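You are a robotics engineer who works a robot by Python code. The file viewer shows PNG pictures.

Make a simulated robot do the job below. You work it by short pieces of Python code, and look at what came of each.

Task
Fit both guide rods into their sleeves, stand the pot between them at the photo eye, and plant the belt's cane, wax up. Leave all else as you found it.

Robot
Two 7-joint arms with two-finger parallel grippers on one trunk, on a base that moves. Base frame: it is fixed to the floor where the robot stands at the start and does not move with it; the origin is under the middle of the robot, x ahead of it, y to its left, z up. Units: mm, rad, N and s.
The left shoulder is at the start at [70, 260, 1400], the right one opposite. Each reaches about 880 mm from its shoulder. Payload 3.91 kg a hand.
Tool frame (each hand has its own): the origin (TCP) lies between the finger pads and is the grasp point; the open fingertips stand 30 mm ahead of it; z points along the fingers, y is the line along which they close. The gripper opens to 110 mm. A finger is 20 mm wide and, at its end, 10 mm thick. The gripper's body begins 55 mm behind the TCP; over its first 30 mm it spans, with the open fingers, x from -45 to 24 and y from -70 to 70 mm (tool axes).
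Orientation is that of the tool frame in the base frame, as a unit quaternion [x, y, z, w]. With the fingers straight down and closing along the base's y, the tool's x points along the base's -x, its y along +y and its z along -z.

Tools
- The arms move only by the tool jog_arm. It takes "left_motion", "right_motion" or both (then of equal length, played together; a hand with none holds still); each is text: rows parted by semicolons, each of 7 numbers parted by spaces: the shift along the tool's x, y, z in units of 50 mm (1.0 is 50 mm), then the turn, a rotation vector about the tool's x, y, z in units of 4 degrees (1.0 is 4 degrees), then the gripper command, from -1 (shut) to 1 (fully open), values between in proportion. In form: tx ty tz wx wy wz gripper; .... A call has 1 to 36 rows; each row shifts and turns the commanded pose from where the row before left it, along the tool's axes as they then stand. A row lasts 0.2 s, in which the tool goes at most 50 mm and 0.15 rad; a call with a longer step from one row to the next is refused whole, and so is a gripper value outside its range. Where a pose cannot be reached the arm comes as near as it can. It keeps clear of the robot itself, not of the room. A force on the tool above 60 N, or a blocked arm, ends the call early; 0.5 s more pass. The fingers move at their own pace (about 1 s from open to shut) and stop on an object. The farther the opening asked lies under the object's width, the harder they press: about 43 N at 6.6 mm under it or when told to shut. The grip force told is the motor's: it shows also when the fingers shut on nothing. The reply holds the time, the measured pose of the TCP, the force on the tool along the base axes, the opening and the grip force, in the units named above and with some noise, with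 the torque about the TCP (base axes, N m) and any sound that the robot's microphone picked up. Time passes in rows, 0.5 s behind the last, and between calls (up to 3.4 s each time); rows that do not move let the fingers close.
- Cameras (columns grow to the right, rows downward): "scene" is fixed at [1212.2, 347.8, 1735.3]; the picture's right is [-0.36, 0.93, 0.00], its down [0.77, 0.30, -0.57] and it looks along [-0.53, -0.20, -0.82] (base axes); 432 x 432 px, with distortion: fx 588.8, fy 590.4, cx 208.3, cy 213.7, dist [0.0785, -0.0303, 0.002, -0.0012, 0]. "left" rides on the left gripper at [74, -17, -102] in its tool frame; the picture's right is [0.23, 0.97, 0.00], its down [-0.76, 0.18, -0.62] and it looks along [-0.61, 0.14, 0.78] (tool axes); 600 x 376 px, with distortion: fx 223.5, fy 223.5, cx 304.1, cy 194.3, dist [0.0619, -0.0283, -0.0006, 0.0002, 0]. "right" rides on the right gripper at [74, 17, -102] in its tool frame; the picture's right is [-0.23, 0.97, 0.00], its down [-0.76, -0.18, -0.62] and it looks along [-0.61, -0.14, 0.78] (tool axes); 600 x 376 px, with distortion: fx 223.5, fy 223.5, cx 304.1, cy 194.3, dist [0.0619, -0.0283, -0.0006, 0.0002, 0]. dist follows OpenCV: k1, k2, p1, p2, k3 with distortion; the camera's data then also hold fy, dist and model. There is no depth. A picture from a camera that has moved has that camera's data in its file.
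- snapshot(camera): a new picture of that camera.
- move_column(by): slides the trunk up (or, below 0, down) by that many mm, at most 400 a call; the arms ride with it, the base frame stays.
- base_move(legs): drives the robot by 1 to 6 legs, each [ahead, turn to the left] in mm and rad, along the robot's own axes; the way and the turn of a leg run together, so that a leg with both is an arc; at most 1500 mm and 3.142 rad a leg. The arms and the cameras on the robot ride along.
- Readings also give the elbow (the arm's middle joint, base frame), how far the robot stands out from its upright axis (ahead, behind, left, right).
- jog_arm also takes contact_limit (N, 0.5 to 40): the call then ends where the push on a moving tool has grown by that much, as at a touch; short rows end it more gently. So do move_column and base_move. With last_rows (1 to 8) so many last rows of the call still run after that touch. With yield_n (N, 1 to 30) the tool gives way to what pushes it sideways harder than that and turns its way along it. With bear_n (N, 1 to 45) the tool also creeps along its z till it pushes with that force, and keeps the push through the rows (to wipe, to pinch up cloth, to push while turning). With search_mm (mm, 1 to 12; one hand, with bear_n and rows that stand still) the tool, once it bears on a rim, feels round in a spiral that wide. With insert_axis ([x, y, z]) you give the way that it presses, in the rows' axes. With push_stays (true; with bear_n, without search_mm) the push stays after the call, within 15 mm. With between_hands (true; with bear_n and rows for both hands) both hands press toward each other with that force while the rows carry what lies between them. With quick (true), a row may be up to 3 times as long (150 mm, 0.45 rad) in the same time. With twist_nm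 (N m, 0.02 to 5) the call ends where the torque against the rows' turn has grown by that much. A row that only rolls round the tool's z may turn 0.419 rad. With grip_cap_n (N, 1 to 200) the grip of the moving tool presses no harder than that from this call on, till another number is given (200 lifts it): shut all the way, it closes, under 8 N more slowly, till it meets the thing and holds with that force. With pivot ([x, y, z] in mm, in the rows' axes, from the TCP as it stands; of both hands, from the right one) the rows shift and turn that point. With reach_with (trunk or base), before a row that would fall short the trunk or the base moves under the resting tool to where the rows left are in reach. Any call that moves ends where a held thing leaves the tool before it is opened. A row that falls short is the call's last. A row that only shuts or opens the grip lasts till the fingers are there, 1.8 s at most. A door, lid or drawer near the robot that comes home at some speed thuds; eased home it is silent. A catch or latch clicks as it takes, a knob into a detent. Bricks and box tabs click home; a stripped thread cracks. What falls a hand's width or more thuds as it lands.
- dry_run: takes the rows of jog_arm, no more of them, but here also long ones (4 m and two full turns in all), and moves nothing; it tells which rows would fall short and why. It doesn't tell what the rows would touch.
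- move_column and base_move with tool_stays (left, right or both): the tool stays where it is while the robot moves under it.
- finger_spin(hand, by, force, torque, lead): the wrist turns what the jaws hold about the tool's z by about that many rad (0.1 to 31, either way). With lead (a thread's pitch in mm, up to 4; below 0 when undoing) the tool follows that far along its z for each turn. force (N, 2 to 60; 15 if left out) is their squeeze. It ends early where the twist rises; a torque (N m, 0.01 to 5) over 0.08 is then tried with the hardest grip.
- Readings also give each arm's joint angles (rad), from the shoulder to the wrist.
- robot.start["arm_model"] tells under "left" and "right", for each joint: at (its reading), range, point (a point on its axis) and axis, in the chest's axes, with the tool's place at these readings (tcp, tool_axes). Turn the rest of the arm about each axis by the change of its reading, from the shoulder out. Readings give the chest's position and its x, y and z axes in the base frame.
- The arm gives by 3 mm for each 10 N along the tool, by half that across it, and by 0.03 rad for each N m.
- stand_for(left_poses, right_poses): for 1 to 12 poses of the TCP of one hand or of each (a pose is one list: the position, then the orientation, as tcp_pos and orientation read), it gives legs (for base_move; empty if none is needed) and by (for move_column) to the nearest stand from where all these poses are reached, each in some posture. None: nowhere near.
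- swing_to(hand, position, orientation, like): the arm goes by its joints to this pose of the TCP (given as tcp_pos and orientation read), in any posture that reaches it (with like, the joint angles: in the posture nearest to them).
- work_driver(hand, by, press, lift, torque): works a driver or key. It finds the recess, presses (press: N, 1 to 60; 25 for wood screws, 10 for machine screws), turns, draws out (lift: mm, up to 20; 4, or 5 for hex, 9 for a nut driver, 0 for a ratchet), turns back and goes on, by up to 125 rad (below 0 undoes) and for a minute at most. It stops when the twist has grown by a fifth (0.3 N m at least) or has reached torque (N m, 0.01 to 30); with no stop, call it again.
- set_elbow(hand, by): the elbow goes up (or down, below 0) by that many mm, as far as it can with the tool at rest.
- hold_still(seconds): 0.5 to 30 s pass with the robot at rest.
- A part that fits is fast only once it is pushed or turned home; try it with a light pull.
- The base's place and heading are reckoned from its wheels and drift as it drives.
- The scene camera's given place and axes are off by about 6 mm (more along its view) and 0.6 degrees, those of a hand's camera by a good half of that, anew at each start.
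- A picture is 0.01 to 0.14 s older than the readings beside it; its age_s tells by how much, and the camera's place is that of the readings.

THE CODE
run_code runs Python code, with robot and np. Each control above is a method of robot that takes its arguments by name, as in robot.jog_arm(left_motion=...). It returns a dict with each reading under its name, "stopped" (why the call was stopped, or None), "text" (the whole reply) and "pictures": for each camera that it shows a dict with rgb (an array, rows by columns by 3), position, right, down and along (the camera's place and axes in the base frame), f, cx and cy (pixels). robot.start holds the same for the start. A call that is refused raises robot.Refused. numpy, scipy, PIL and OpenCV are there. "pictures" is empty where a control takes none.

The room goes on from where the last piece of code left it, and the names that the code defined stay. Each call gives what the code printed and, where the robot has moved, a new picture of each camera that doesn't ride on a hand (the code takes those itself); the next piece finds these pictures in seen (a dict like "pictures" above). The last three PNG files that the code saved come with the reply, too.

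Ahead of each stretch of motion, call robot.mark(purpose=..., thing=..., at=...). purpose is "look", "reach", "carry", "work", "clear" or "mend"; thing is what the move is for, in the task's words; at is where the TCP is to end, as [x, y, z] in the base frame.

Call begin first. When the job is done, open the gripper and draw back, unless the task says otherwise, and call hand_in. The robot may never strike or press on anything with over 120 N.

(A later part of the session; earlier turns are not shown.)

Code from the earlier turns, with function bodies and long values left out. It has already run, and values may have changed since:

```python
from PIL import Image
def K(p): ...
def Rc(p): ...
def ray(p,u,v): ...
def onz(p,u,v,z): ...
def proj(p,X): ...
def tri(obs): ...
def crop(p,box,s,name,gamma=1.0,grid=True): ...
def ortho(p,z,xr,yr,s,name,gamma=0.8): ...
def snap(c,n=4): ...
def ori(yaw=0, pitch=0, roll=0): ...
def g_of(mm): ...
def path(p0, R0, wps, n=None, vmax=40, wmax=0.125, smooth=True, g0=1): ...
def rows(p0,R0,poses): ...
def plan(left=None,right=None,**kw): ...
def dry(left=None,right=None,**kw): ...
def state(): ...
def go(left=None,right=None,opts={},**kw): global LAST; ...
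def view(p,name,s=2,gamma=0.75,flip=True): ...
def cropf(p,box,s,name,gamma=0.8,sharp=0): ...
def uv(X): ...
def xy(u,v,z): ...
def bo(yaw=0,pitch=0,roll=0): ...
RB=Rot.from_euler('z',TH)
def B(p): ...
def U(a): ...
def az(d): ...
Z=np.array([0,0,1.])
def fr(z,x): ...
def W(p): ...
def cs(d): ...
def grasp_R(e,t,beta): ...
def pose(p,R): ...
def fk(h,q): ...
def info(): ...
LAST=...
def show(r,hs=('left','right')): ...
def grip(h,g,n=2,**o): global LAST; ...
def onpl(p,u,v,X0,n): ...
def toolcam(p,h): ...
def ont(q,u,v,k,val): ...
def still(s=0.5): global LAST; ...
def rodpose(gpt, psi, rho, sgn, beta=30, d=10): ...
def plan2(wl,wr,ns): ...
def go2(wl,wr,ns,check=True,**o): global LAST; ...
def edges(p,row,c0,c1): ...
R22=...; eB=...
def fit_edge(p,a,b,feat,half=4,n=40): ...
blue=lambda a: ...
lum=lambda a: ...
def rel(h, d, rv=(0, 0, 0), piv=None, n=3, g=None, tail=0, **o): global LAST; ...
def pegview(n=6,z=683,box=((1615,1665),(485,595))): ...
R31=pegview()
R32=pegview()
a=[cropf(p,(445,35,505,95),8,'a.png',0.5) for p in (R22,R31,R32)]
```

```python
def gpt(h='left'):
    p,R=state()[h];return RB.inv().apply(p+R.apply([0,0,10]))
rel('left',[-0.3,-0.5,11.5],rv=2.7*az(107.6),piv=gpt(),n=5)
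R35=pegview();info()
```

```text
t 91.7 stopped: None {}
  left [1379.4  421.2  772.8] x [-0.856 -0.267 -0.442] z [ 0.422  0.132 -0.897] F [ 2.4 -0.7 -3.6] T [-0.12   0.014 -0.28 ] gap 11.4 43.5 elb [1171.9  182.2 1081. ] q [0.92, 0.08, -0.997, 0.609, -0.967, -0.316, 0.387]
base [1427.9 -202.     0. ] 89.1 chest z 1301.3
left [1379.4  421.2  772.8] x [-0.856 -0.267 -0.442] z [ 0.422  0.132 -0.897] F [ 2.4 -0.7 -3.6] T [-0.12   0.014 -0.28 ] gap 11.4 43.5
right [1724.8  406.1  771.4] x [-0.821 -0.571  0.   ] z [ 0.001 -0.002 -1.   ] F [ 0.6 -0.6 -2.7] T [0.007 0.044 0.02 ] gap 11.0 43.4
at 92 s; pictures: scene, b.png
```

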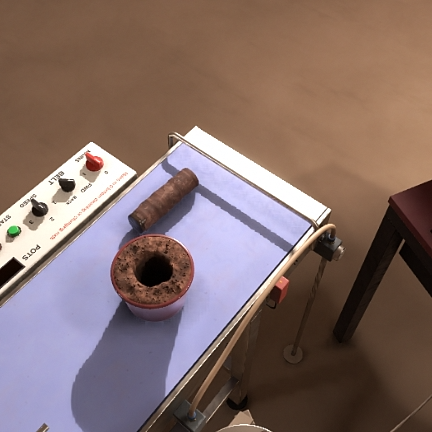

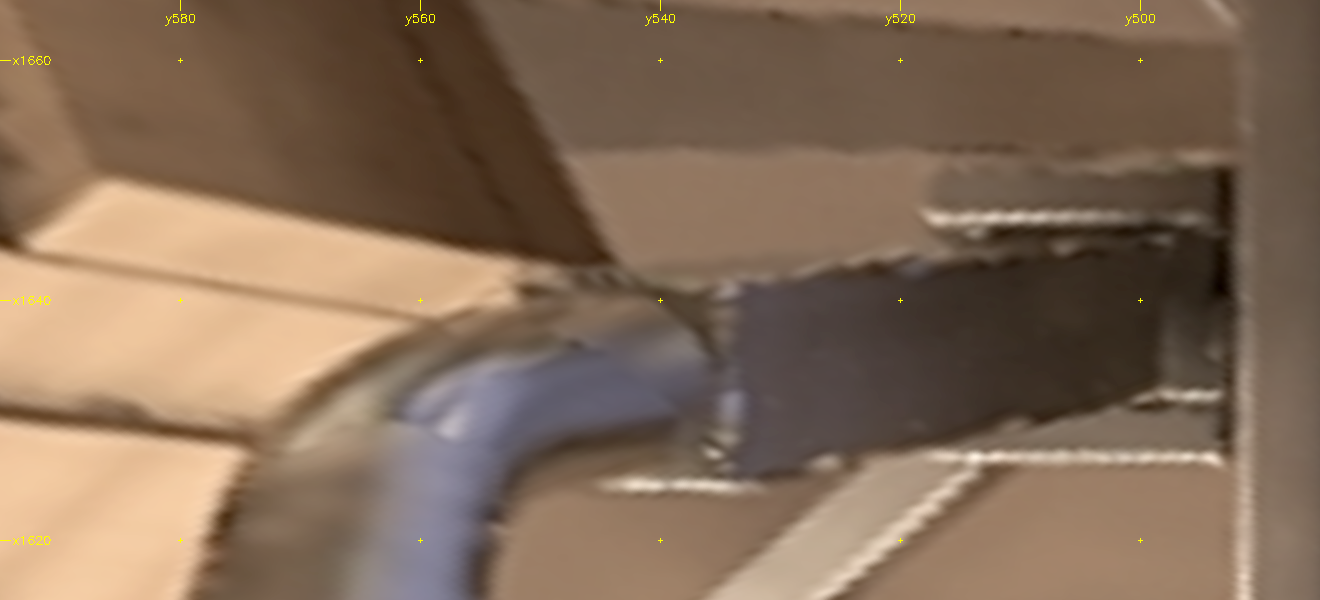

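```python
lB=az(107.6)
def rodft(e):
    l=np.cross(Z,e);F=RB.inv().apply(LAST.get('left_mean force',LAST['left_force']));T=RB.inv().apply(LAST['left_ft_torque'])
    print('   F e,l,z',np.round([F@e,F@l,F[2]],1),'T e,l,z',np.round([T@e,T@l,T[2]],3));return np.array([F@e,F@l,F[2]]),np.array([T@e,T@l,T[2]])
rel('left',0.8*eB-2.3*lB-13*Z,rv=1.5*lB,piv=gpt(),n=7);rodft(eB)
R36=pegview()
```

```text
t 93.4 stopped: None {}
  left [1377.9  420.4  761.3] x [-0.859 -0.266 -0.436] z [ 0.415  0.136 -0.9  ] F [ 0.4 -0.2  3.7] T [ 0.054 -0.298 -0.11 ] gap 11.4 42.5 elb [1184.   181.2 1084.4] q [0.922, 0.056, -1.011, 0.541, -0.941, -0.291, 0.351]
   F e,l,z [ 0.3 -0.3  3.7] T e,l,z [-0.038 -0.3   -0.11 ]
at 93 s; pictures: scene, b.png
```

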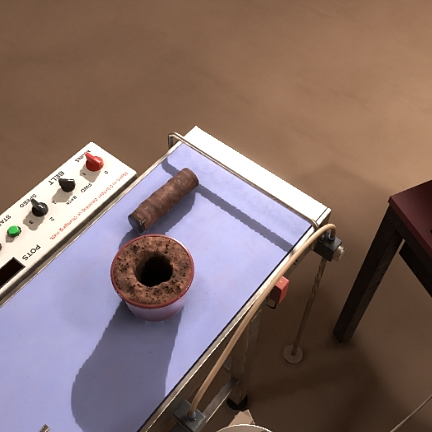

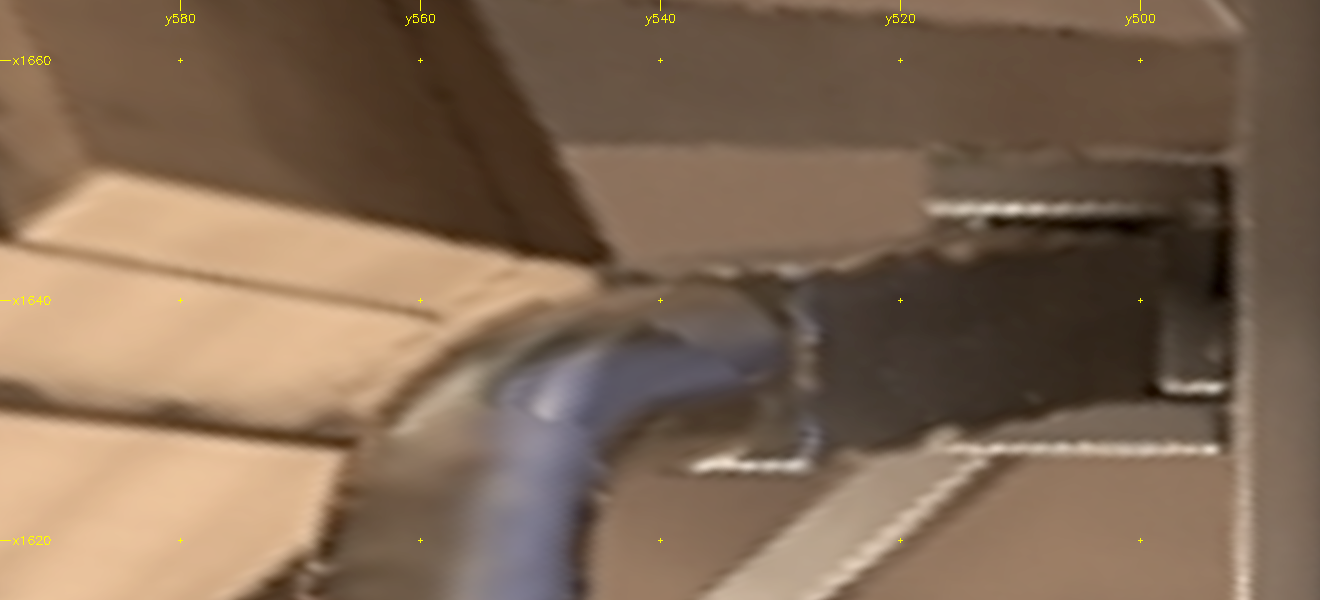

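```python
def rposeA(gp,psi,rho):
    e=az(psi);l=az(psi+90);c,s=cs(rho);R=grasp_R(e,Z*c-l*s,0);return W(gp)-R.apply([0,0,25.5]),R
robot.mark(purpose='clear',thing='long guide rod',at=W([1385,410,900]).round().tolist())
rel('left',[0,0,3],n=2,g=g_of(40),tail=1)
R37=pegview()
pR,RR=state()['right']
wl=[(*rodpose([1380,420,800],17.6,90,1),g_of(40)),(*rodpose([1385,415,870],17,90,1),g_of(40)),(*rodpose([1400,400,920],15,90,1),g_of(44))]
wr=[(*rposeA([1712,395,785],33,0),-1),(*rposeA([1660,365,830],26,18),-1),(*rposeA([1570,325,850],15,90),-1)]
print(robot.dry_run(**plan2(wl,wr,[4,5,13]))['text'])
```

```text
t 94.1 stopped: None {}
  left [1378.3  420.6  760.9] x [-0.861 -0.271 -0.431] z [ 0.41   0.133 -0.902] F [ 0.   0.2 -0.3] T [-0.019 -0.006 -0.03 ] gap 40.2 0.0 elb [1179.8  183.8 1086.4] q [0.927, 0.049, -1.012, 0.525, -0.944, -0.291, 0.349]
right hand would fall short: row 12, 13, 14, 15, 16, 17, 18, 19, 20, 21, 22, 23 (row 12: the arm would meet the robot's body; short by 8.0 mm and 0.105 rad; another posture of the arm reaches the last pose; with reach_with the robot looks for a place from which the rows are in reach)
at 94 s; pictures: scene, b.png
```

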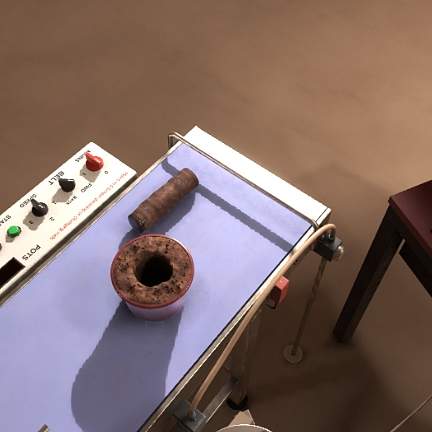

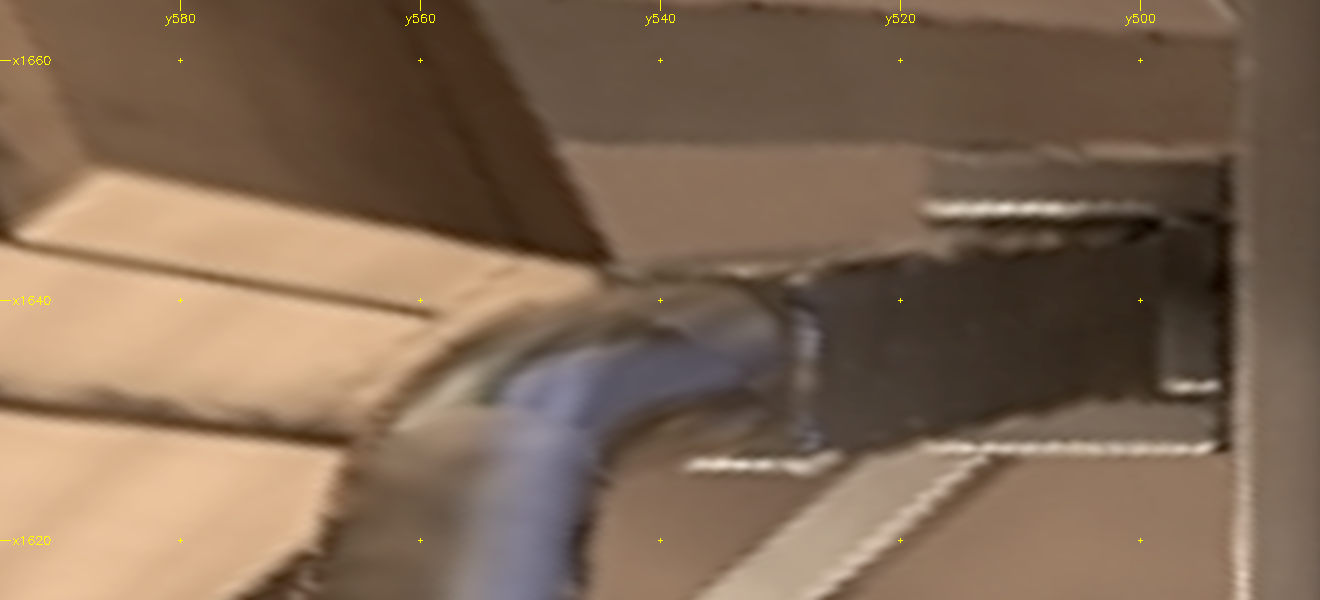

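```python
def dr2(wl,wr,ns): t=robot.dry_run(**plan2(wl,wr,ns))['text'];print(t[:170]);return 'every row' in t
dr2(None,wr,[4,5,13])
for psi,gp_ in [(15,[1600,340,850]),(0,[1600,340,850]),(0,[1570,325,850]),(-10,[1600,340,850])]:
    wr=[(*rposeA([1720,400,785],30,0),-1),(*rposeA([1690,385,825],(30+psi)/2,24),-1),(*rposeA(gp_,psi,90),-1)]
    print(psi,gp_);dr2(None,wr,[4,5,13]);dr2(wl,wr,[4,5,13])
```

```text
every row is in reach
15 [1600, 340, 850]
every row is in reach
every row is in reach
0 [1600, 340, 850]
every row is in reach
every row is in reach
0 [1570, 325, 850]
every row is in reach
every row is in reach
-10 [1600, 340, 850]
every row is in reach
every row is in reach
at 94 s; pictures: scene
```

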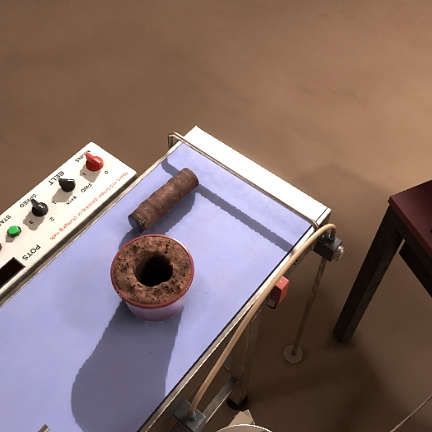

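```python
wr=[(*rposeA([1720,400,785],30,0),-1),(*rposeA([1690,385,825],17,24),-1),(*rposeA([1590,335,850],5,90),-1)]
robot.mark(purpose='carry',thing='short guide rod',at=wr[-1][0].round().tolist())
if go2(wl,wr,[4,5,13]):
    R38=snap('right',6);L38=snap('left',6);ST38=state();cropf(R38,(0,0,600,376),2,'a.png');cropf(L38,(0,0,600,376),2.4,'b.png')
```

```text
t 99.7 stopped: None {}
  left [1398.8  398.8  929.4] x [-0.841 -0.228 -0.491] z [ 0.474  0.129 -0.871] F [-0.3  0.1 -0.1] T [-0.009  0.029 -0.01 ] gap 43.3 0.0 elb [1104.2  206.3 1132.7] q [1.063, 0.258, -1.049, 1.246, -1.258, -0.337, 0.965]
  right [1592.9  310.1  849.3] x [-0.996 -0.09   0.002] z [-0.09   0.996  0.008] F [ 0.2  0.2 -2.5] T [-0.054 -0.028  0.03 ] gap 11.0 43.4 elb [1630.9 -178.1  928.3] q [-0.199, -0.147, -0.058, 1.599, -0.079, 0.164, 1.405]
at 100 s; pictures: scene, a.png, b.png
```

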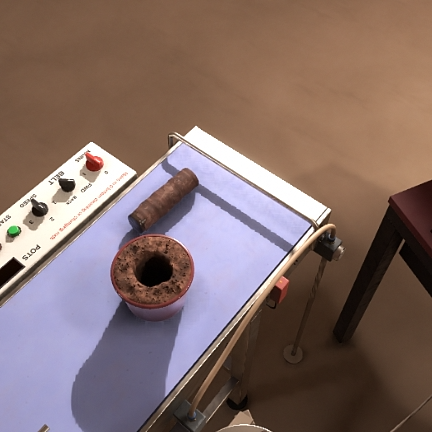

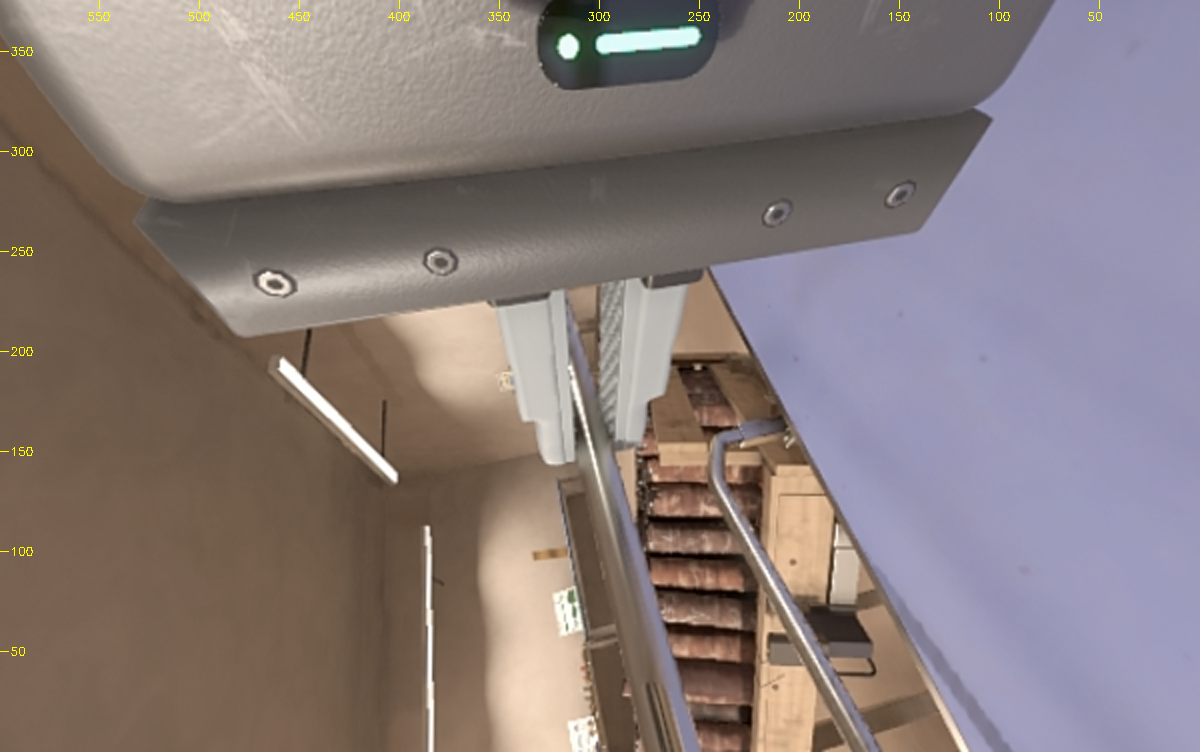

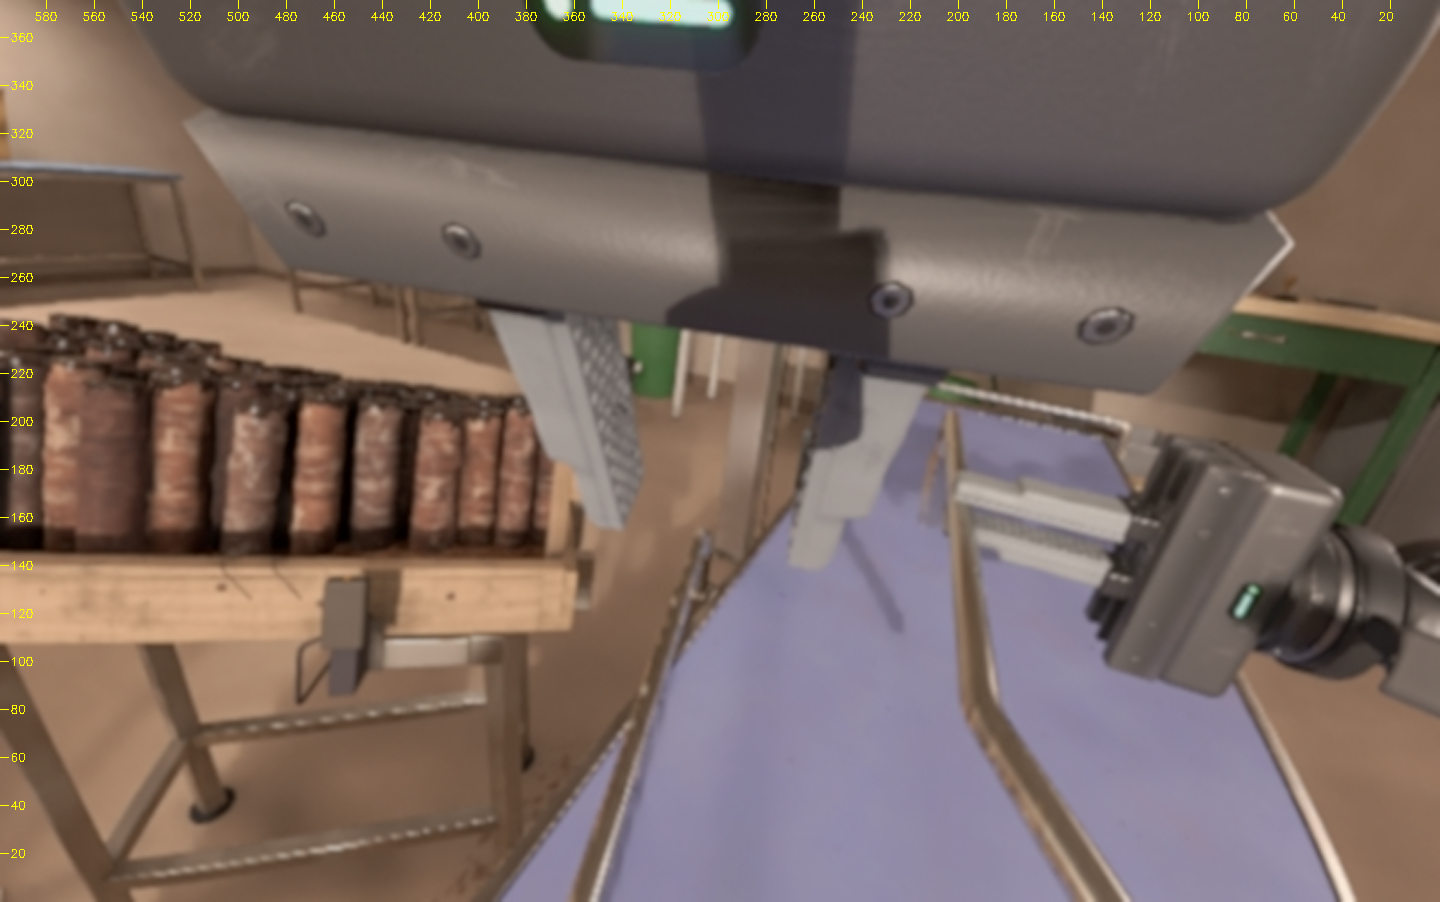

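```python
for a,b in [(191,84),(195,120),(198.5,160),(202.5,200),(141,2)]: print(onpl(L38,a,b,[0,0,849.5],Z))
e5=az(5);cor=np.array([1590.6,335.5,849.5])+180*e5;print(cor)
print(onpl(L38,208,186,cor,e5),onpl(L38,213,158,cor,e5))
cropf(L38,(170,140,240,215),10,'a.png',0.8,0.8)
gpA=np.array([1590.6,335.5,848.5])-54*e5
robot.mark(purpose='reach',thing='short guide rod',at=rodpose(gpA,5,90,-1)[0].round().tolist())
wl=[(*rodpose(gpA,5,90,-1,d=85),g_of(40)),(*rodpose(gpA,5,90,-1,d=55),g_of(40))]
dr2(wl+[(*rodpose(gpA,5,90,-1),g_of(40))],None,[4,1.5,3])
if go2(wl,None,[4,1.5]):
    L39=snap('left',6);R39=snap('right',4);cropf(L39,(150,0,450,250),4,'b.png');cropf(R39,(150,0,500,250),3,'c.png')
```

```text
[1451.8  319.   849.5]
[1495.7  323.1  849.5]
[1577.4  329.8  849.5]
[1743.7  344.7  849.5]
[1406.4  293.3  849.5]
[1769.91504566  351.18803369  849.5       ]
[1770.3  346.3  809.8] [1770.9  339.6  744.4]
every row is in reach
t 101.8 stopped: None {}
  left [1507.3  327.3  898.5] x [-0.861 -0.074 -0.503] z [ 0.501  0.046 -0.864] F [-0.  -0.5  0.3] T [-0.01  -0.003  0.02 ] gap 40.4 0.1 elb [1172.5  198.4 1105. ] q [1.005, 0.084, -1.168, 1.265, -1.18, -0.382, 0.942]
at 102 s; pictures: scene, a.png, b.png, c.png
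```

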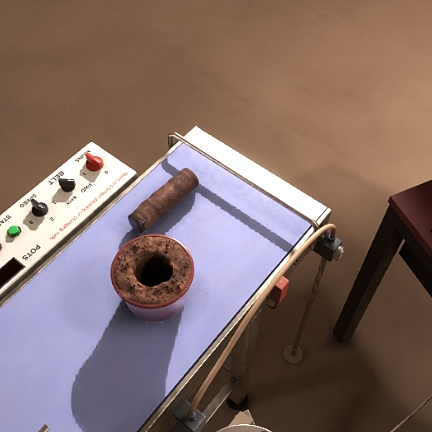

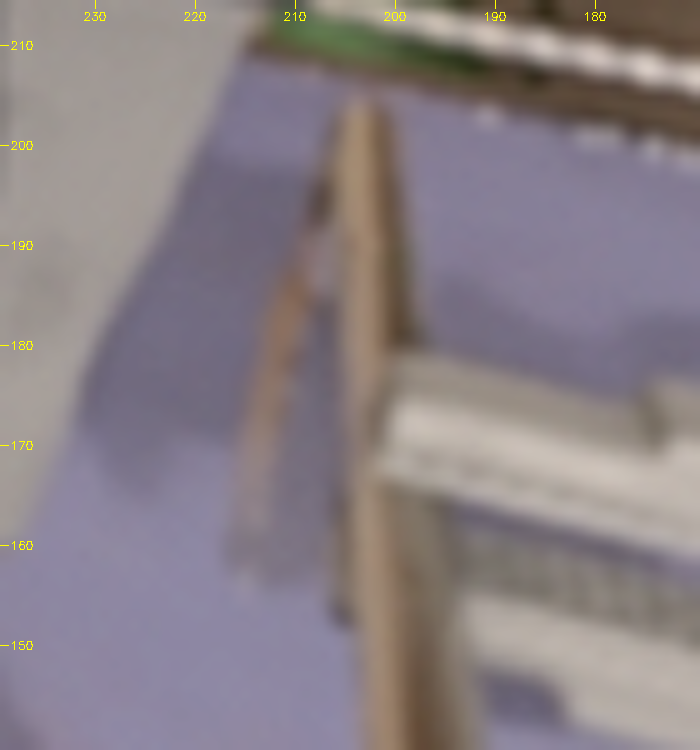

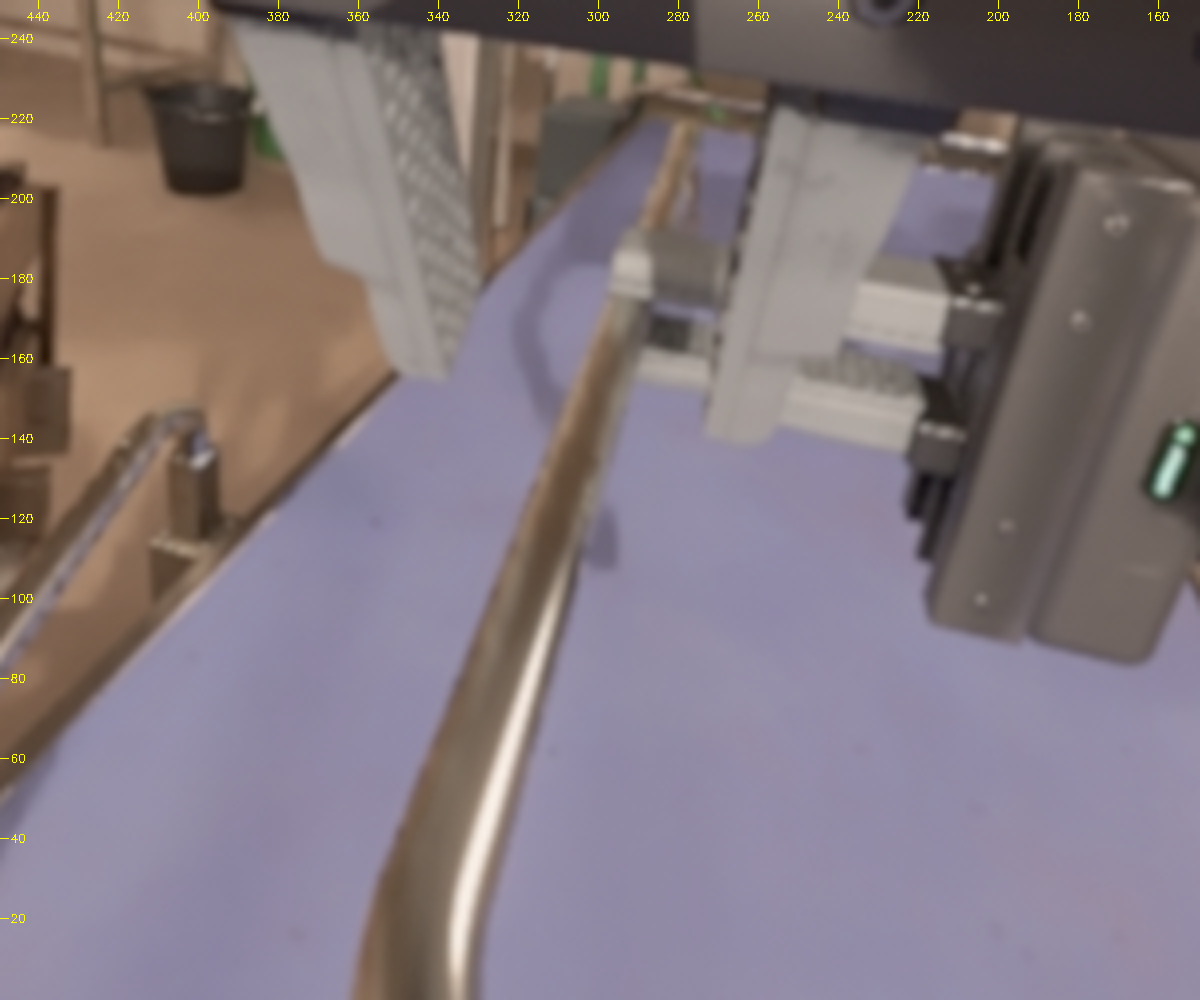

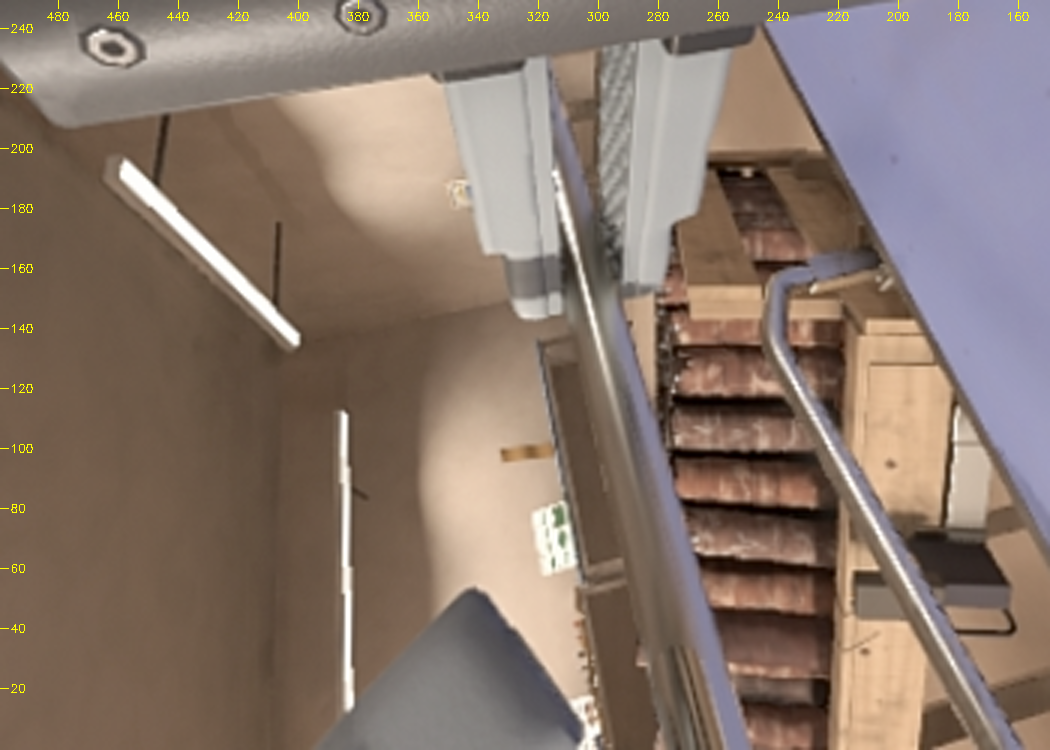

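```python
def plane(p,a,b): q=B(p);n=U(np.cross(ray(q,*a),ray(q,*b)));return q['position'],n
o1,n1=plane(L38,(193,100),(202.5,200))
for a,b in [(335,40),(322,80),(303,140),(279.5,215)]: print(onpl(L39,a,b,o1,n1),onpl(L39,a,b,[0,0,848],Z))
o2,n2=plane(L39,(335,40),(279.5,215))
for a,b in [(266,2),(284,80),(298,140)]: print('R',onpl(R39,a,b,o2,n2))
print('peg L39',onpl(L39,278,205,cor,e5),onpl(L39,277,194,cor,e5))
cropf(L39,(255,140,310,230),10,'a.png',0.8,0.8);
```

```text
[1456.2  320.8  852.6] [1459.2  321.7  848. ]
[1476.1  322.5  852.7] [1480.1  323.6  848. ]
[1527.   327.3  853.6] [1534.8  328.9  848. ]
[1714.7  345.3  858.4] [1751.8  350.5  848. ]
R [1510.3  325.9  853.5]
R [1539.6  329.   852.5]
R [1572.2  332.3  851.4]
peg L39 [1770.2  347.6  825.4] [1770.7  342.6  805.3]
at 102 s; pictures: a.png
```

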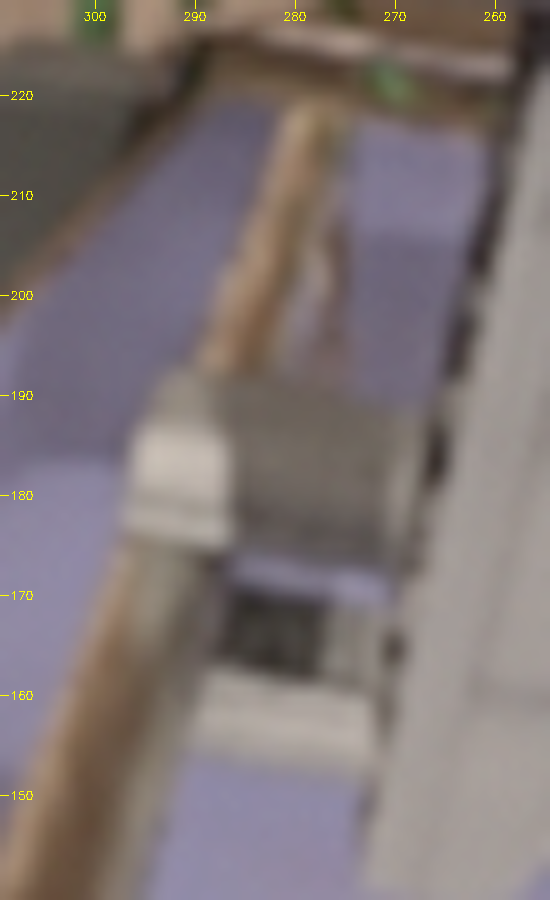

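```python
gpA=np.array([1537.5,328.8,852])
go(left=[(*rodpose(gpA,5.4,90,-1),g_of(36))],vmax=14)
print(gpt())
if not LAST['stopped'] and np.linalg.norm(gpt()-gpA)<3:
    grip('left',-1);info()
    L40=snap('left',4);R40=snap('right',4);cropf(L40,(150,0,450,250),4,'b.png');cropf(R40,(150,0,500,250),3,'c.png')
```

```text
t 103.5 stopped: None {}
  left [1532.4  329.1  859.4] x [-0.864 -0.081 -0.496] z [ 0.494  0.042 -0.868] F [-0.2  0.   0.2] T [-0.006  0.019  0.   ] gap 37.2 0.0 elb [1201.3  188.8 1097.2] q [0.979, 0.002, -1.215, 1.094, -1.079, -0.372, 0.838]
[1537.36053308  329.55374046  850.7176014 ]
t 104.7 stopped: None {'left_mean force': [-0.28, -0.45, 0.13], 'right_mean force': [0.2, 0.4, -2.19]}
  left [1532.8  329.3  858.9] x [-0.863 -0.083 -0.498] z [ 0.497  0.041 -0.867] F [ 0.7 -0.2 -1. ] T [-0.035 -0.053 -0.01 ] gap 11.2 43.3 elb [1203.6  189.5 1099.4] q [0.979, 0.0, -1.215, 1.089, -1.077, -0.368, 0.834]
base [1427.9 -202.     0. ] 89.1 chest z 1299.7
left [1532.8  329.3  858.9] x [-0.863 -0.083 -0.498] z [ 0.497  0.041 -0.867] F [ 0.7 -0.2 -1. ] T [-0.035 -0.053 -0.01 ] gap 11.2 43.3
right [1592.9  310.6  849.2] x [-0.996 -0.09   0.002] z [-0.09   0.996  0.008] F [ 0.3  0.7 -1.5] T [-0.003  0.01   0.02 ] gap 11.0 42.7
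at 105 s; pictures: scene, b.png, c.png
```

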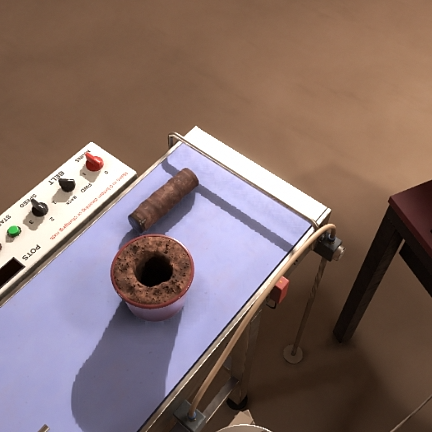

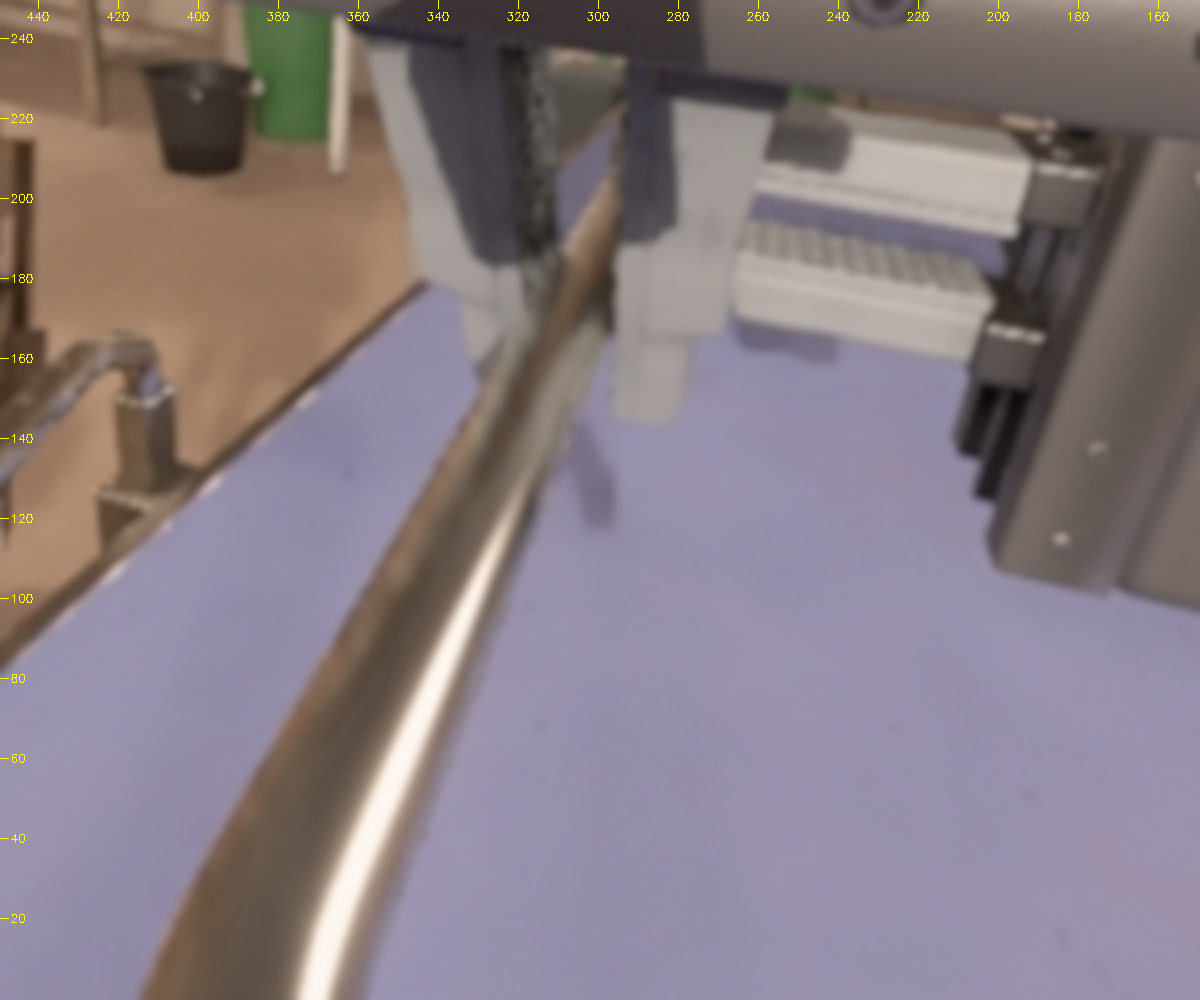

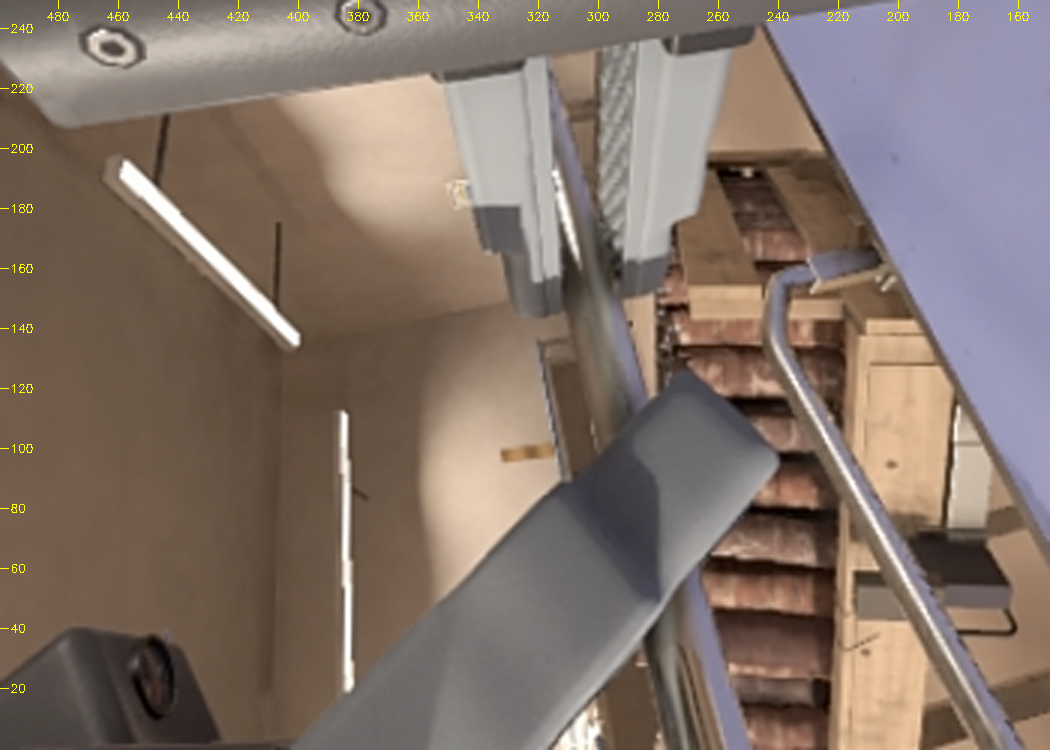

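```python
eA=az(-26.7);lA=az(63.3);SN=np.array([1469.5,83,683.])
robot.mark(purpose='clear',thing='short guide rod',at=W([1600,270,850]).round().tolist())
grip('right',g_of(40),1)
rel('right',-38*az(95),n=2)
robot.mark(purpose='carry',thing='short guide rod',at=rodpose(SN-233*eA+130*Z,-26.7,90,-1)[0].round().tolist())
LAST=robot.move_column(by=70);info()
L41=snap('left',4);cropf(L41,(150,0,450,250),4,'b.png')
RpA=fr(-Z,eA)
wl=[(*rodpose([1280,310,890],0,90,-1),-1),(*rodpose(SN-233*eA+150*Z+[0,15,0],-24,90,-1),-1),(*rodpose(SN-233*eA+140*Z,-26.7,90,-1),-1)]
wr=[(W([1640,240,890]),bo(0,45,40),g_of(40)),(W([1590,130,875]),bo(0,8,-35),g_of(40)),(W(SN+12*eA+187*Z),RpA,g_of(40))]
dr2(wl,wr,[9,11,5])
```

```text
t 105.6 stopped: None {'left_mean force': [-0.02, -0.69, 0.13], 'right_mean force': [0.07, 0.63, -1.11]}
  right [1593.6  309.   850.5] x [-0.996 -0.09   0.002] z [-0.09   0.996  0.007] F [-0.5  0.3  0.4] T [-0.016  0.016  0.02 ] gap 40.1 0.1 elb [1631.4 -182.   925.5] q [-0.202, -0.147, -0.058, 1.607, -0.079, 0.155, 1.405]
t 106.5 stopped: None {}
  right [1597.1  271.1  849.9] x [-0.996 -0.09   0.002] z [-0.09   0.996  0.007] F [0.4 0.3 0.7] T [-0.016 -0.016  0.   ] gap 40.1 0.2 elb [1635.  -215.1  933.4] q [-0.298, -0.14, -0.061, 1.682, -0.089, 0.175, 1.405]
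base [1427.9 -202.     0. ] 89.1 chest z 1370.5
left [1534.8  328.9  929.3] x [-0.863 -0.081 -0.498] z [ 0.497  0.041 -0.867] F [-0.1 -0.1 -2.4] T [-0.008  0.155 -0.01 ] gap 11.2 43.4
right [1597.1  270.8  919.6] x [-0.996 -0.09   0.002] z [-0.09   0.996  0.007] F [-0.7 -0.2  0.5] T [0.051 0.006 0.   ] gap 40.1 0.0
every row is in reach
at 108 s; pictures: scene, b.png
```

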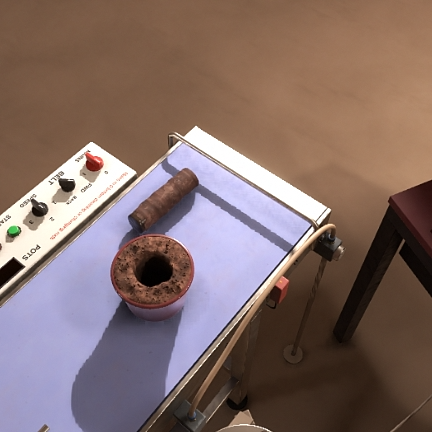

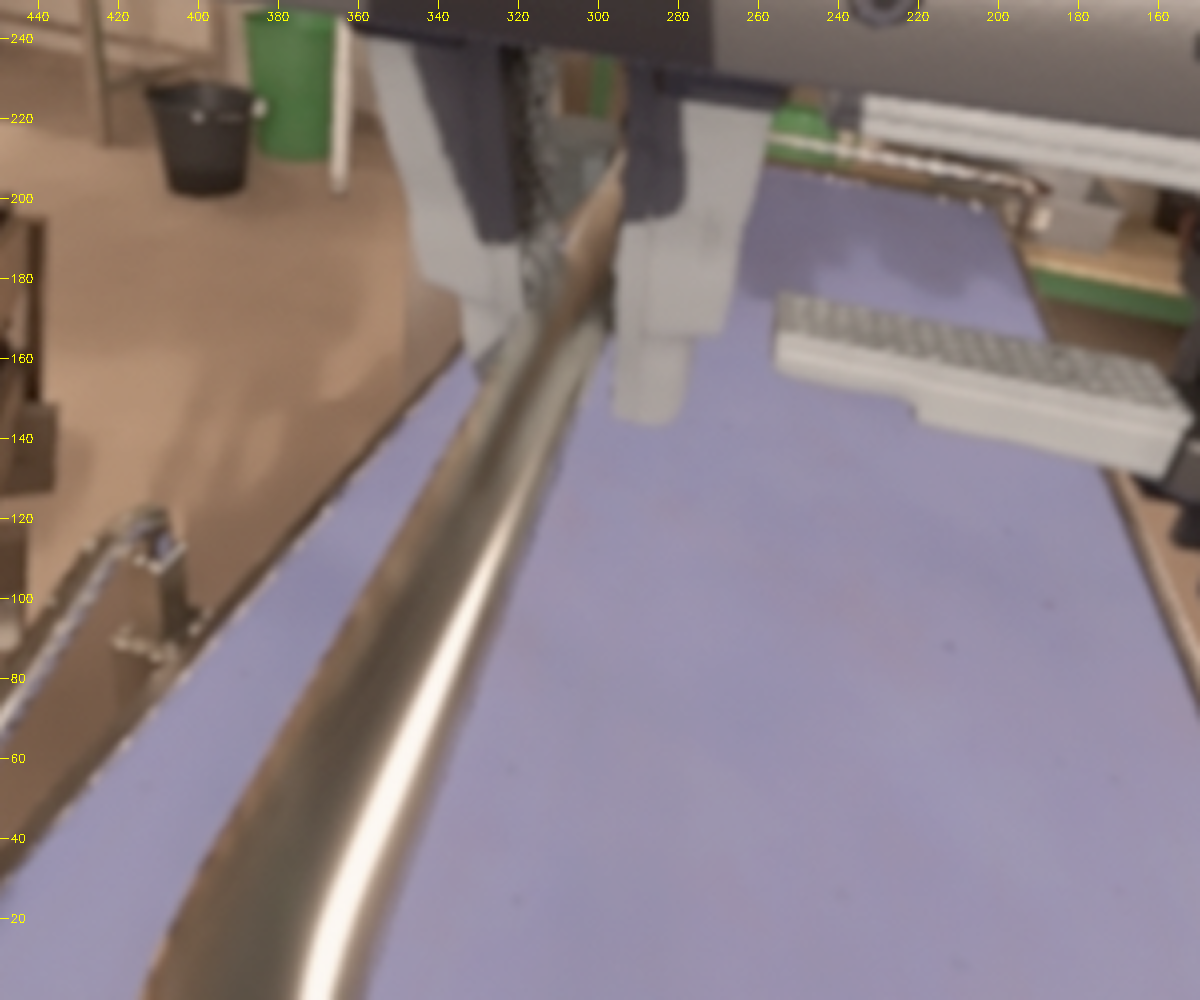

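```python
wr[1]=(W([1590,125,885]),bo(0,8,-35),g_of(40));wr[2]=(W(SN+12*eA+190*Z),RpA,g_of(40))
if go2(wl,wr,[9,11,5]):
    R42=snap('right',8);L42=snap('left',4);cropf(R42,(200,0,420,220),5,'a.png');ortho(B(R42),683,(1370,1510),(40,160),7,'b.png');cropf(L42,(0,0,600,376),2,'c.png');print(B(R42)['position'])
```

```text
t 115.7 stopped: None {}
  left [1254.3  190.4  830.5] x [-0.773  0.388 -0.502] z [ 0.45  -0.222 -0.865] F [ 0.  -0.4 -2.9] T [0.055 0.091 0.   ] gap 11.2 43.1 elb [ 975.4   95.8 1136.8] q [0.735, 0.63, -1.283, 1.515, -1.126, -0.112, 0.182]
  right [1479.5   79.   875.6] x [ 0.894 -0.449 -0.003] z [-0.002  0.002 -1.   ] F [ 0.1 -0.1  0.4] T [-0.009  0.029  0.02 ] gap 40.1 0.1 elb [1662.9  209.  1211.4] q [1.182, -0.01, -2.084, 1.939, -1.23, -0.546, 2.41]
[1537.28953441   31.31177711  977.5       ]
at 116 s; pictures: scene, a.png, b.png, c.png
```

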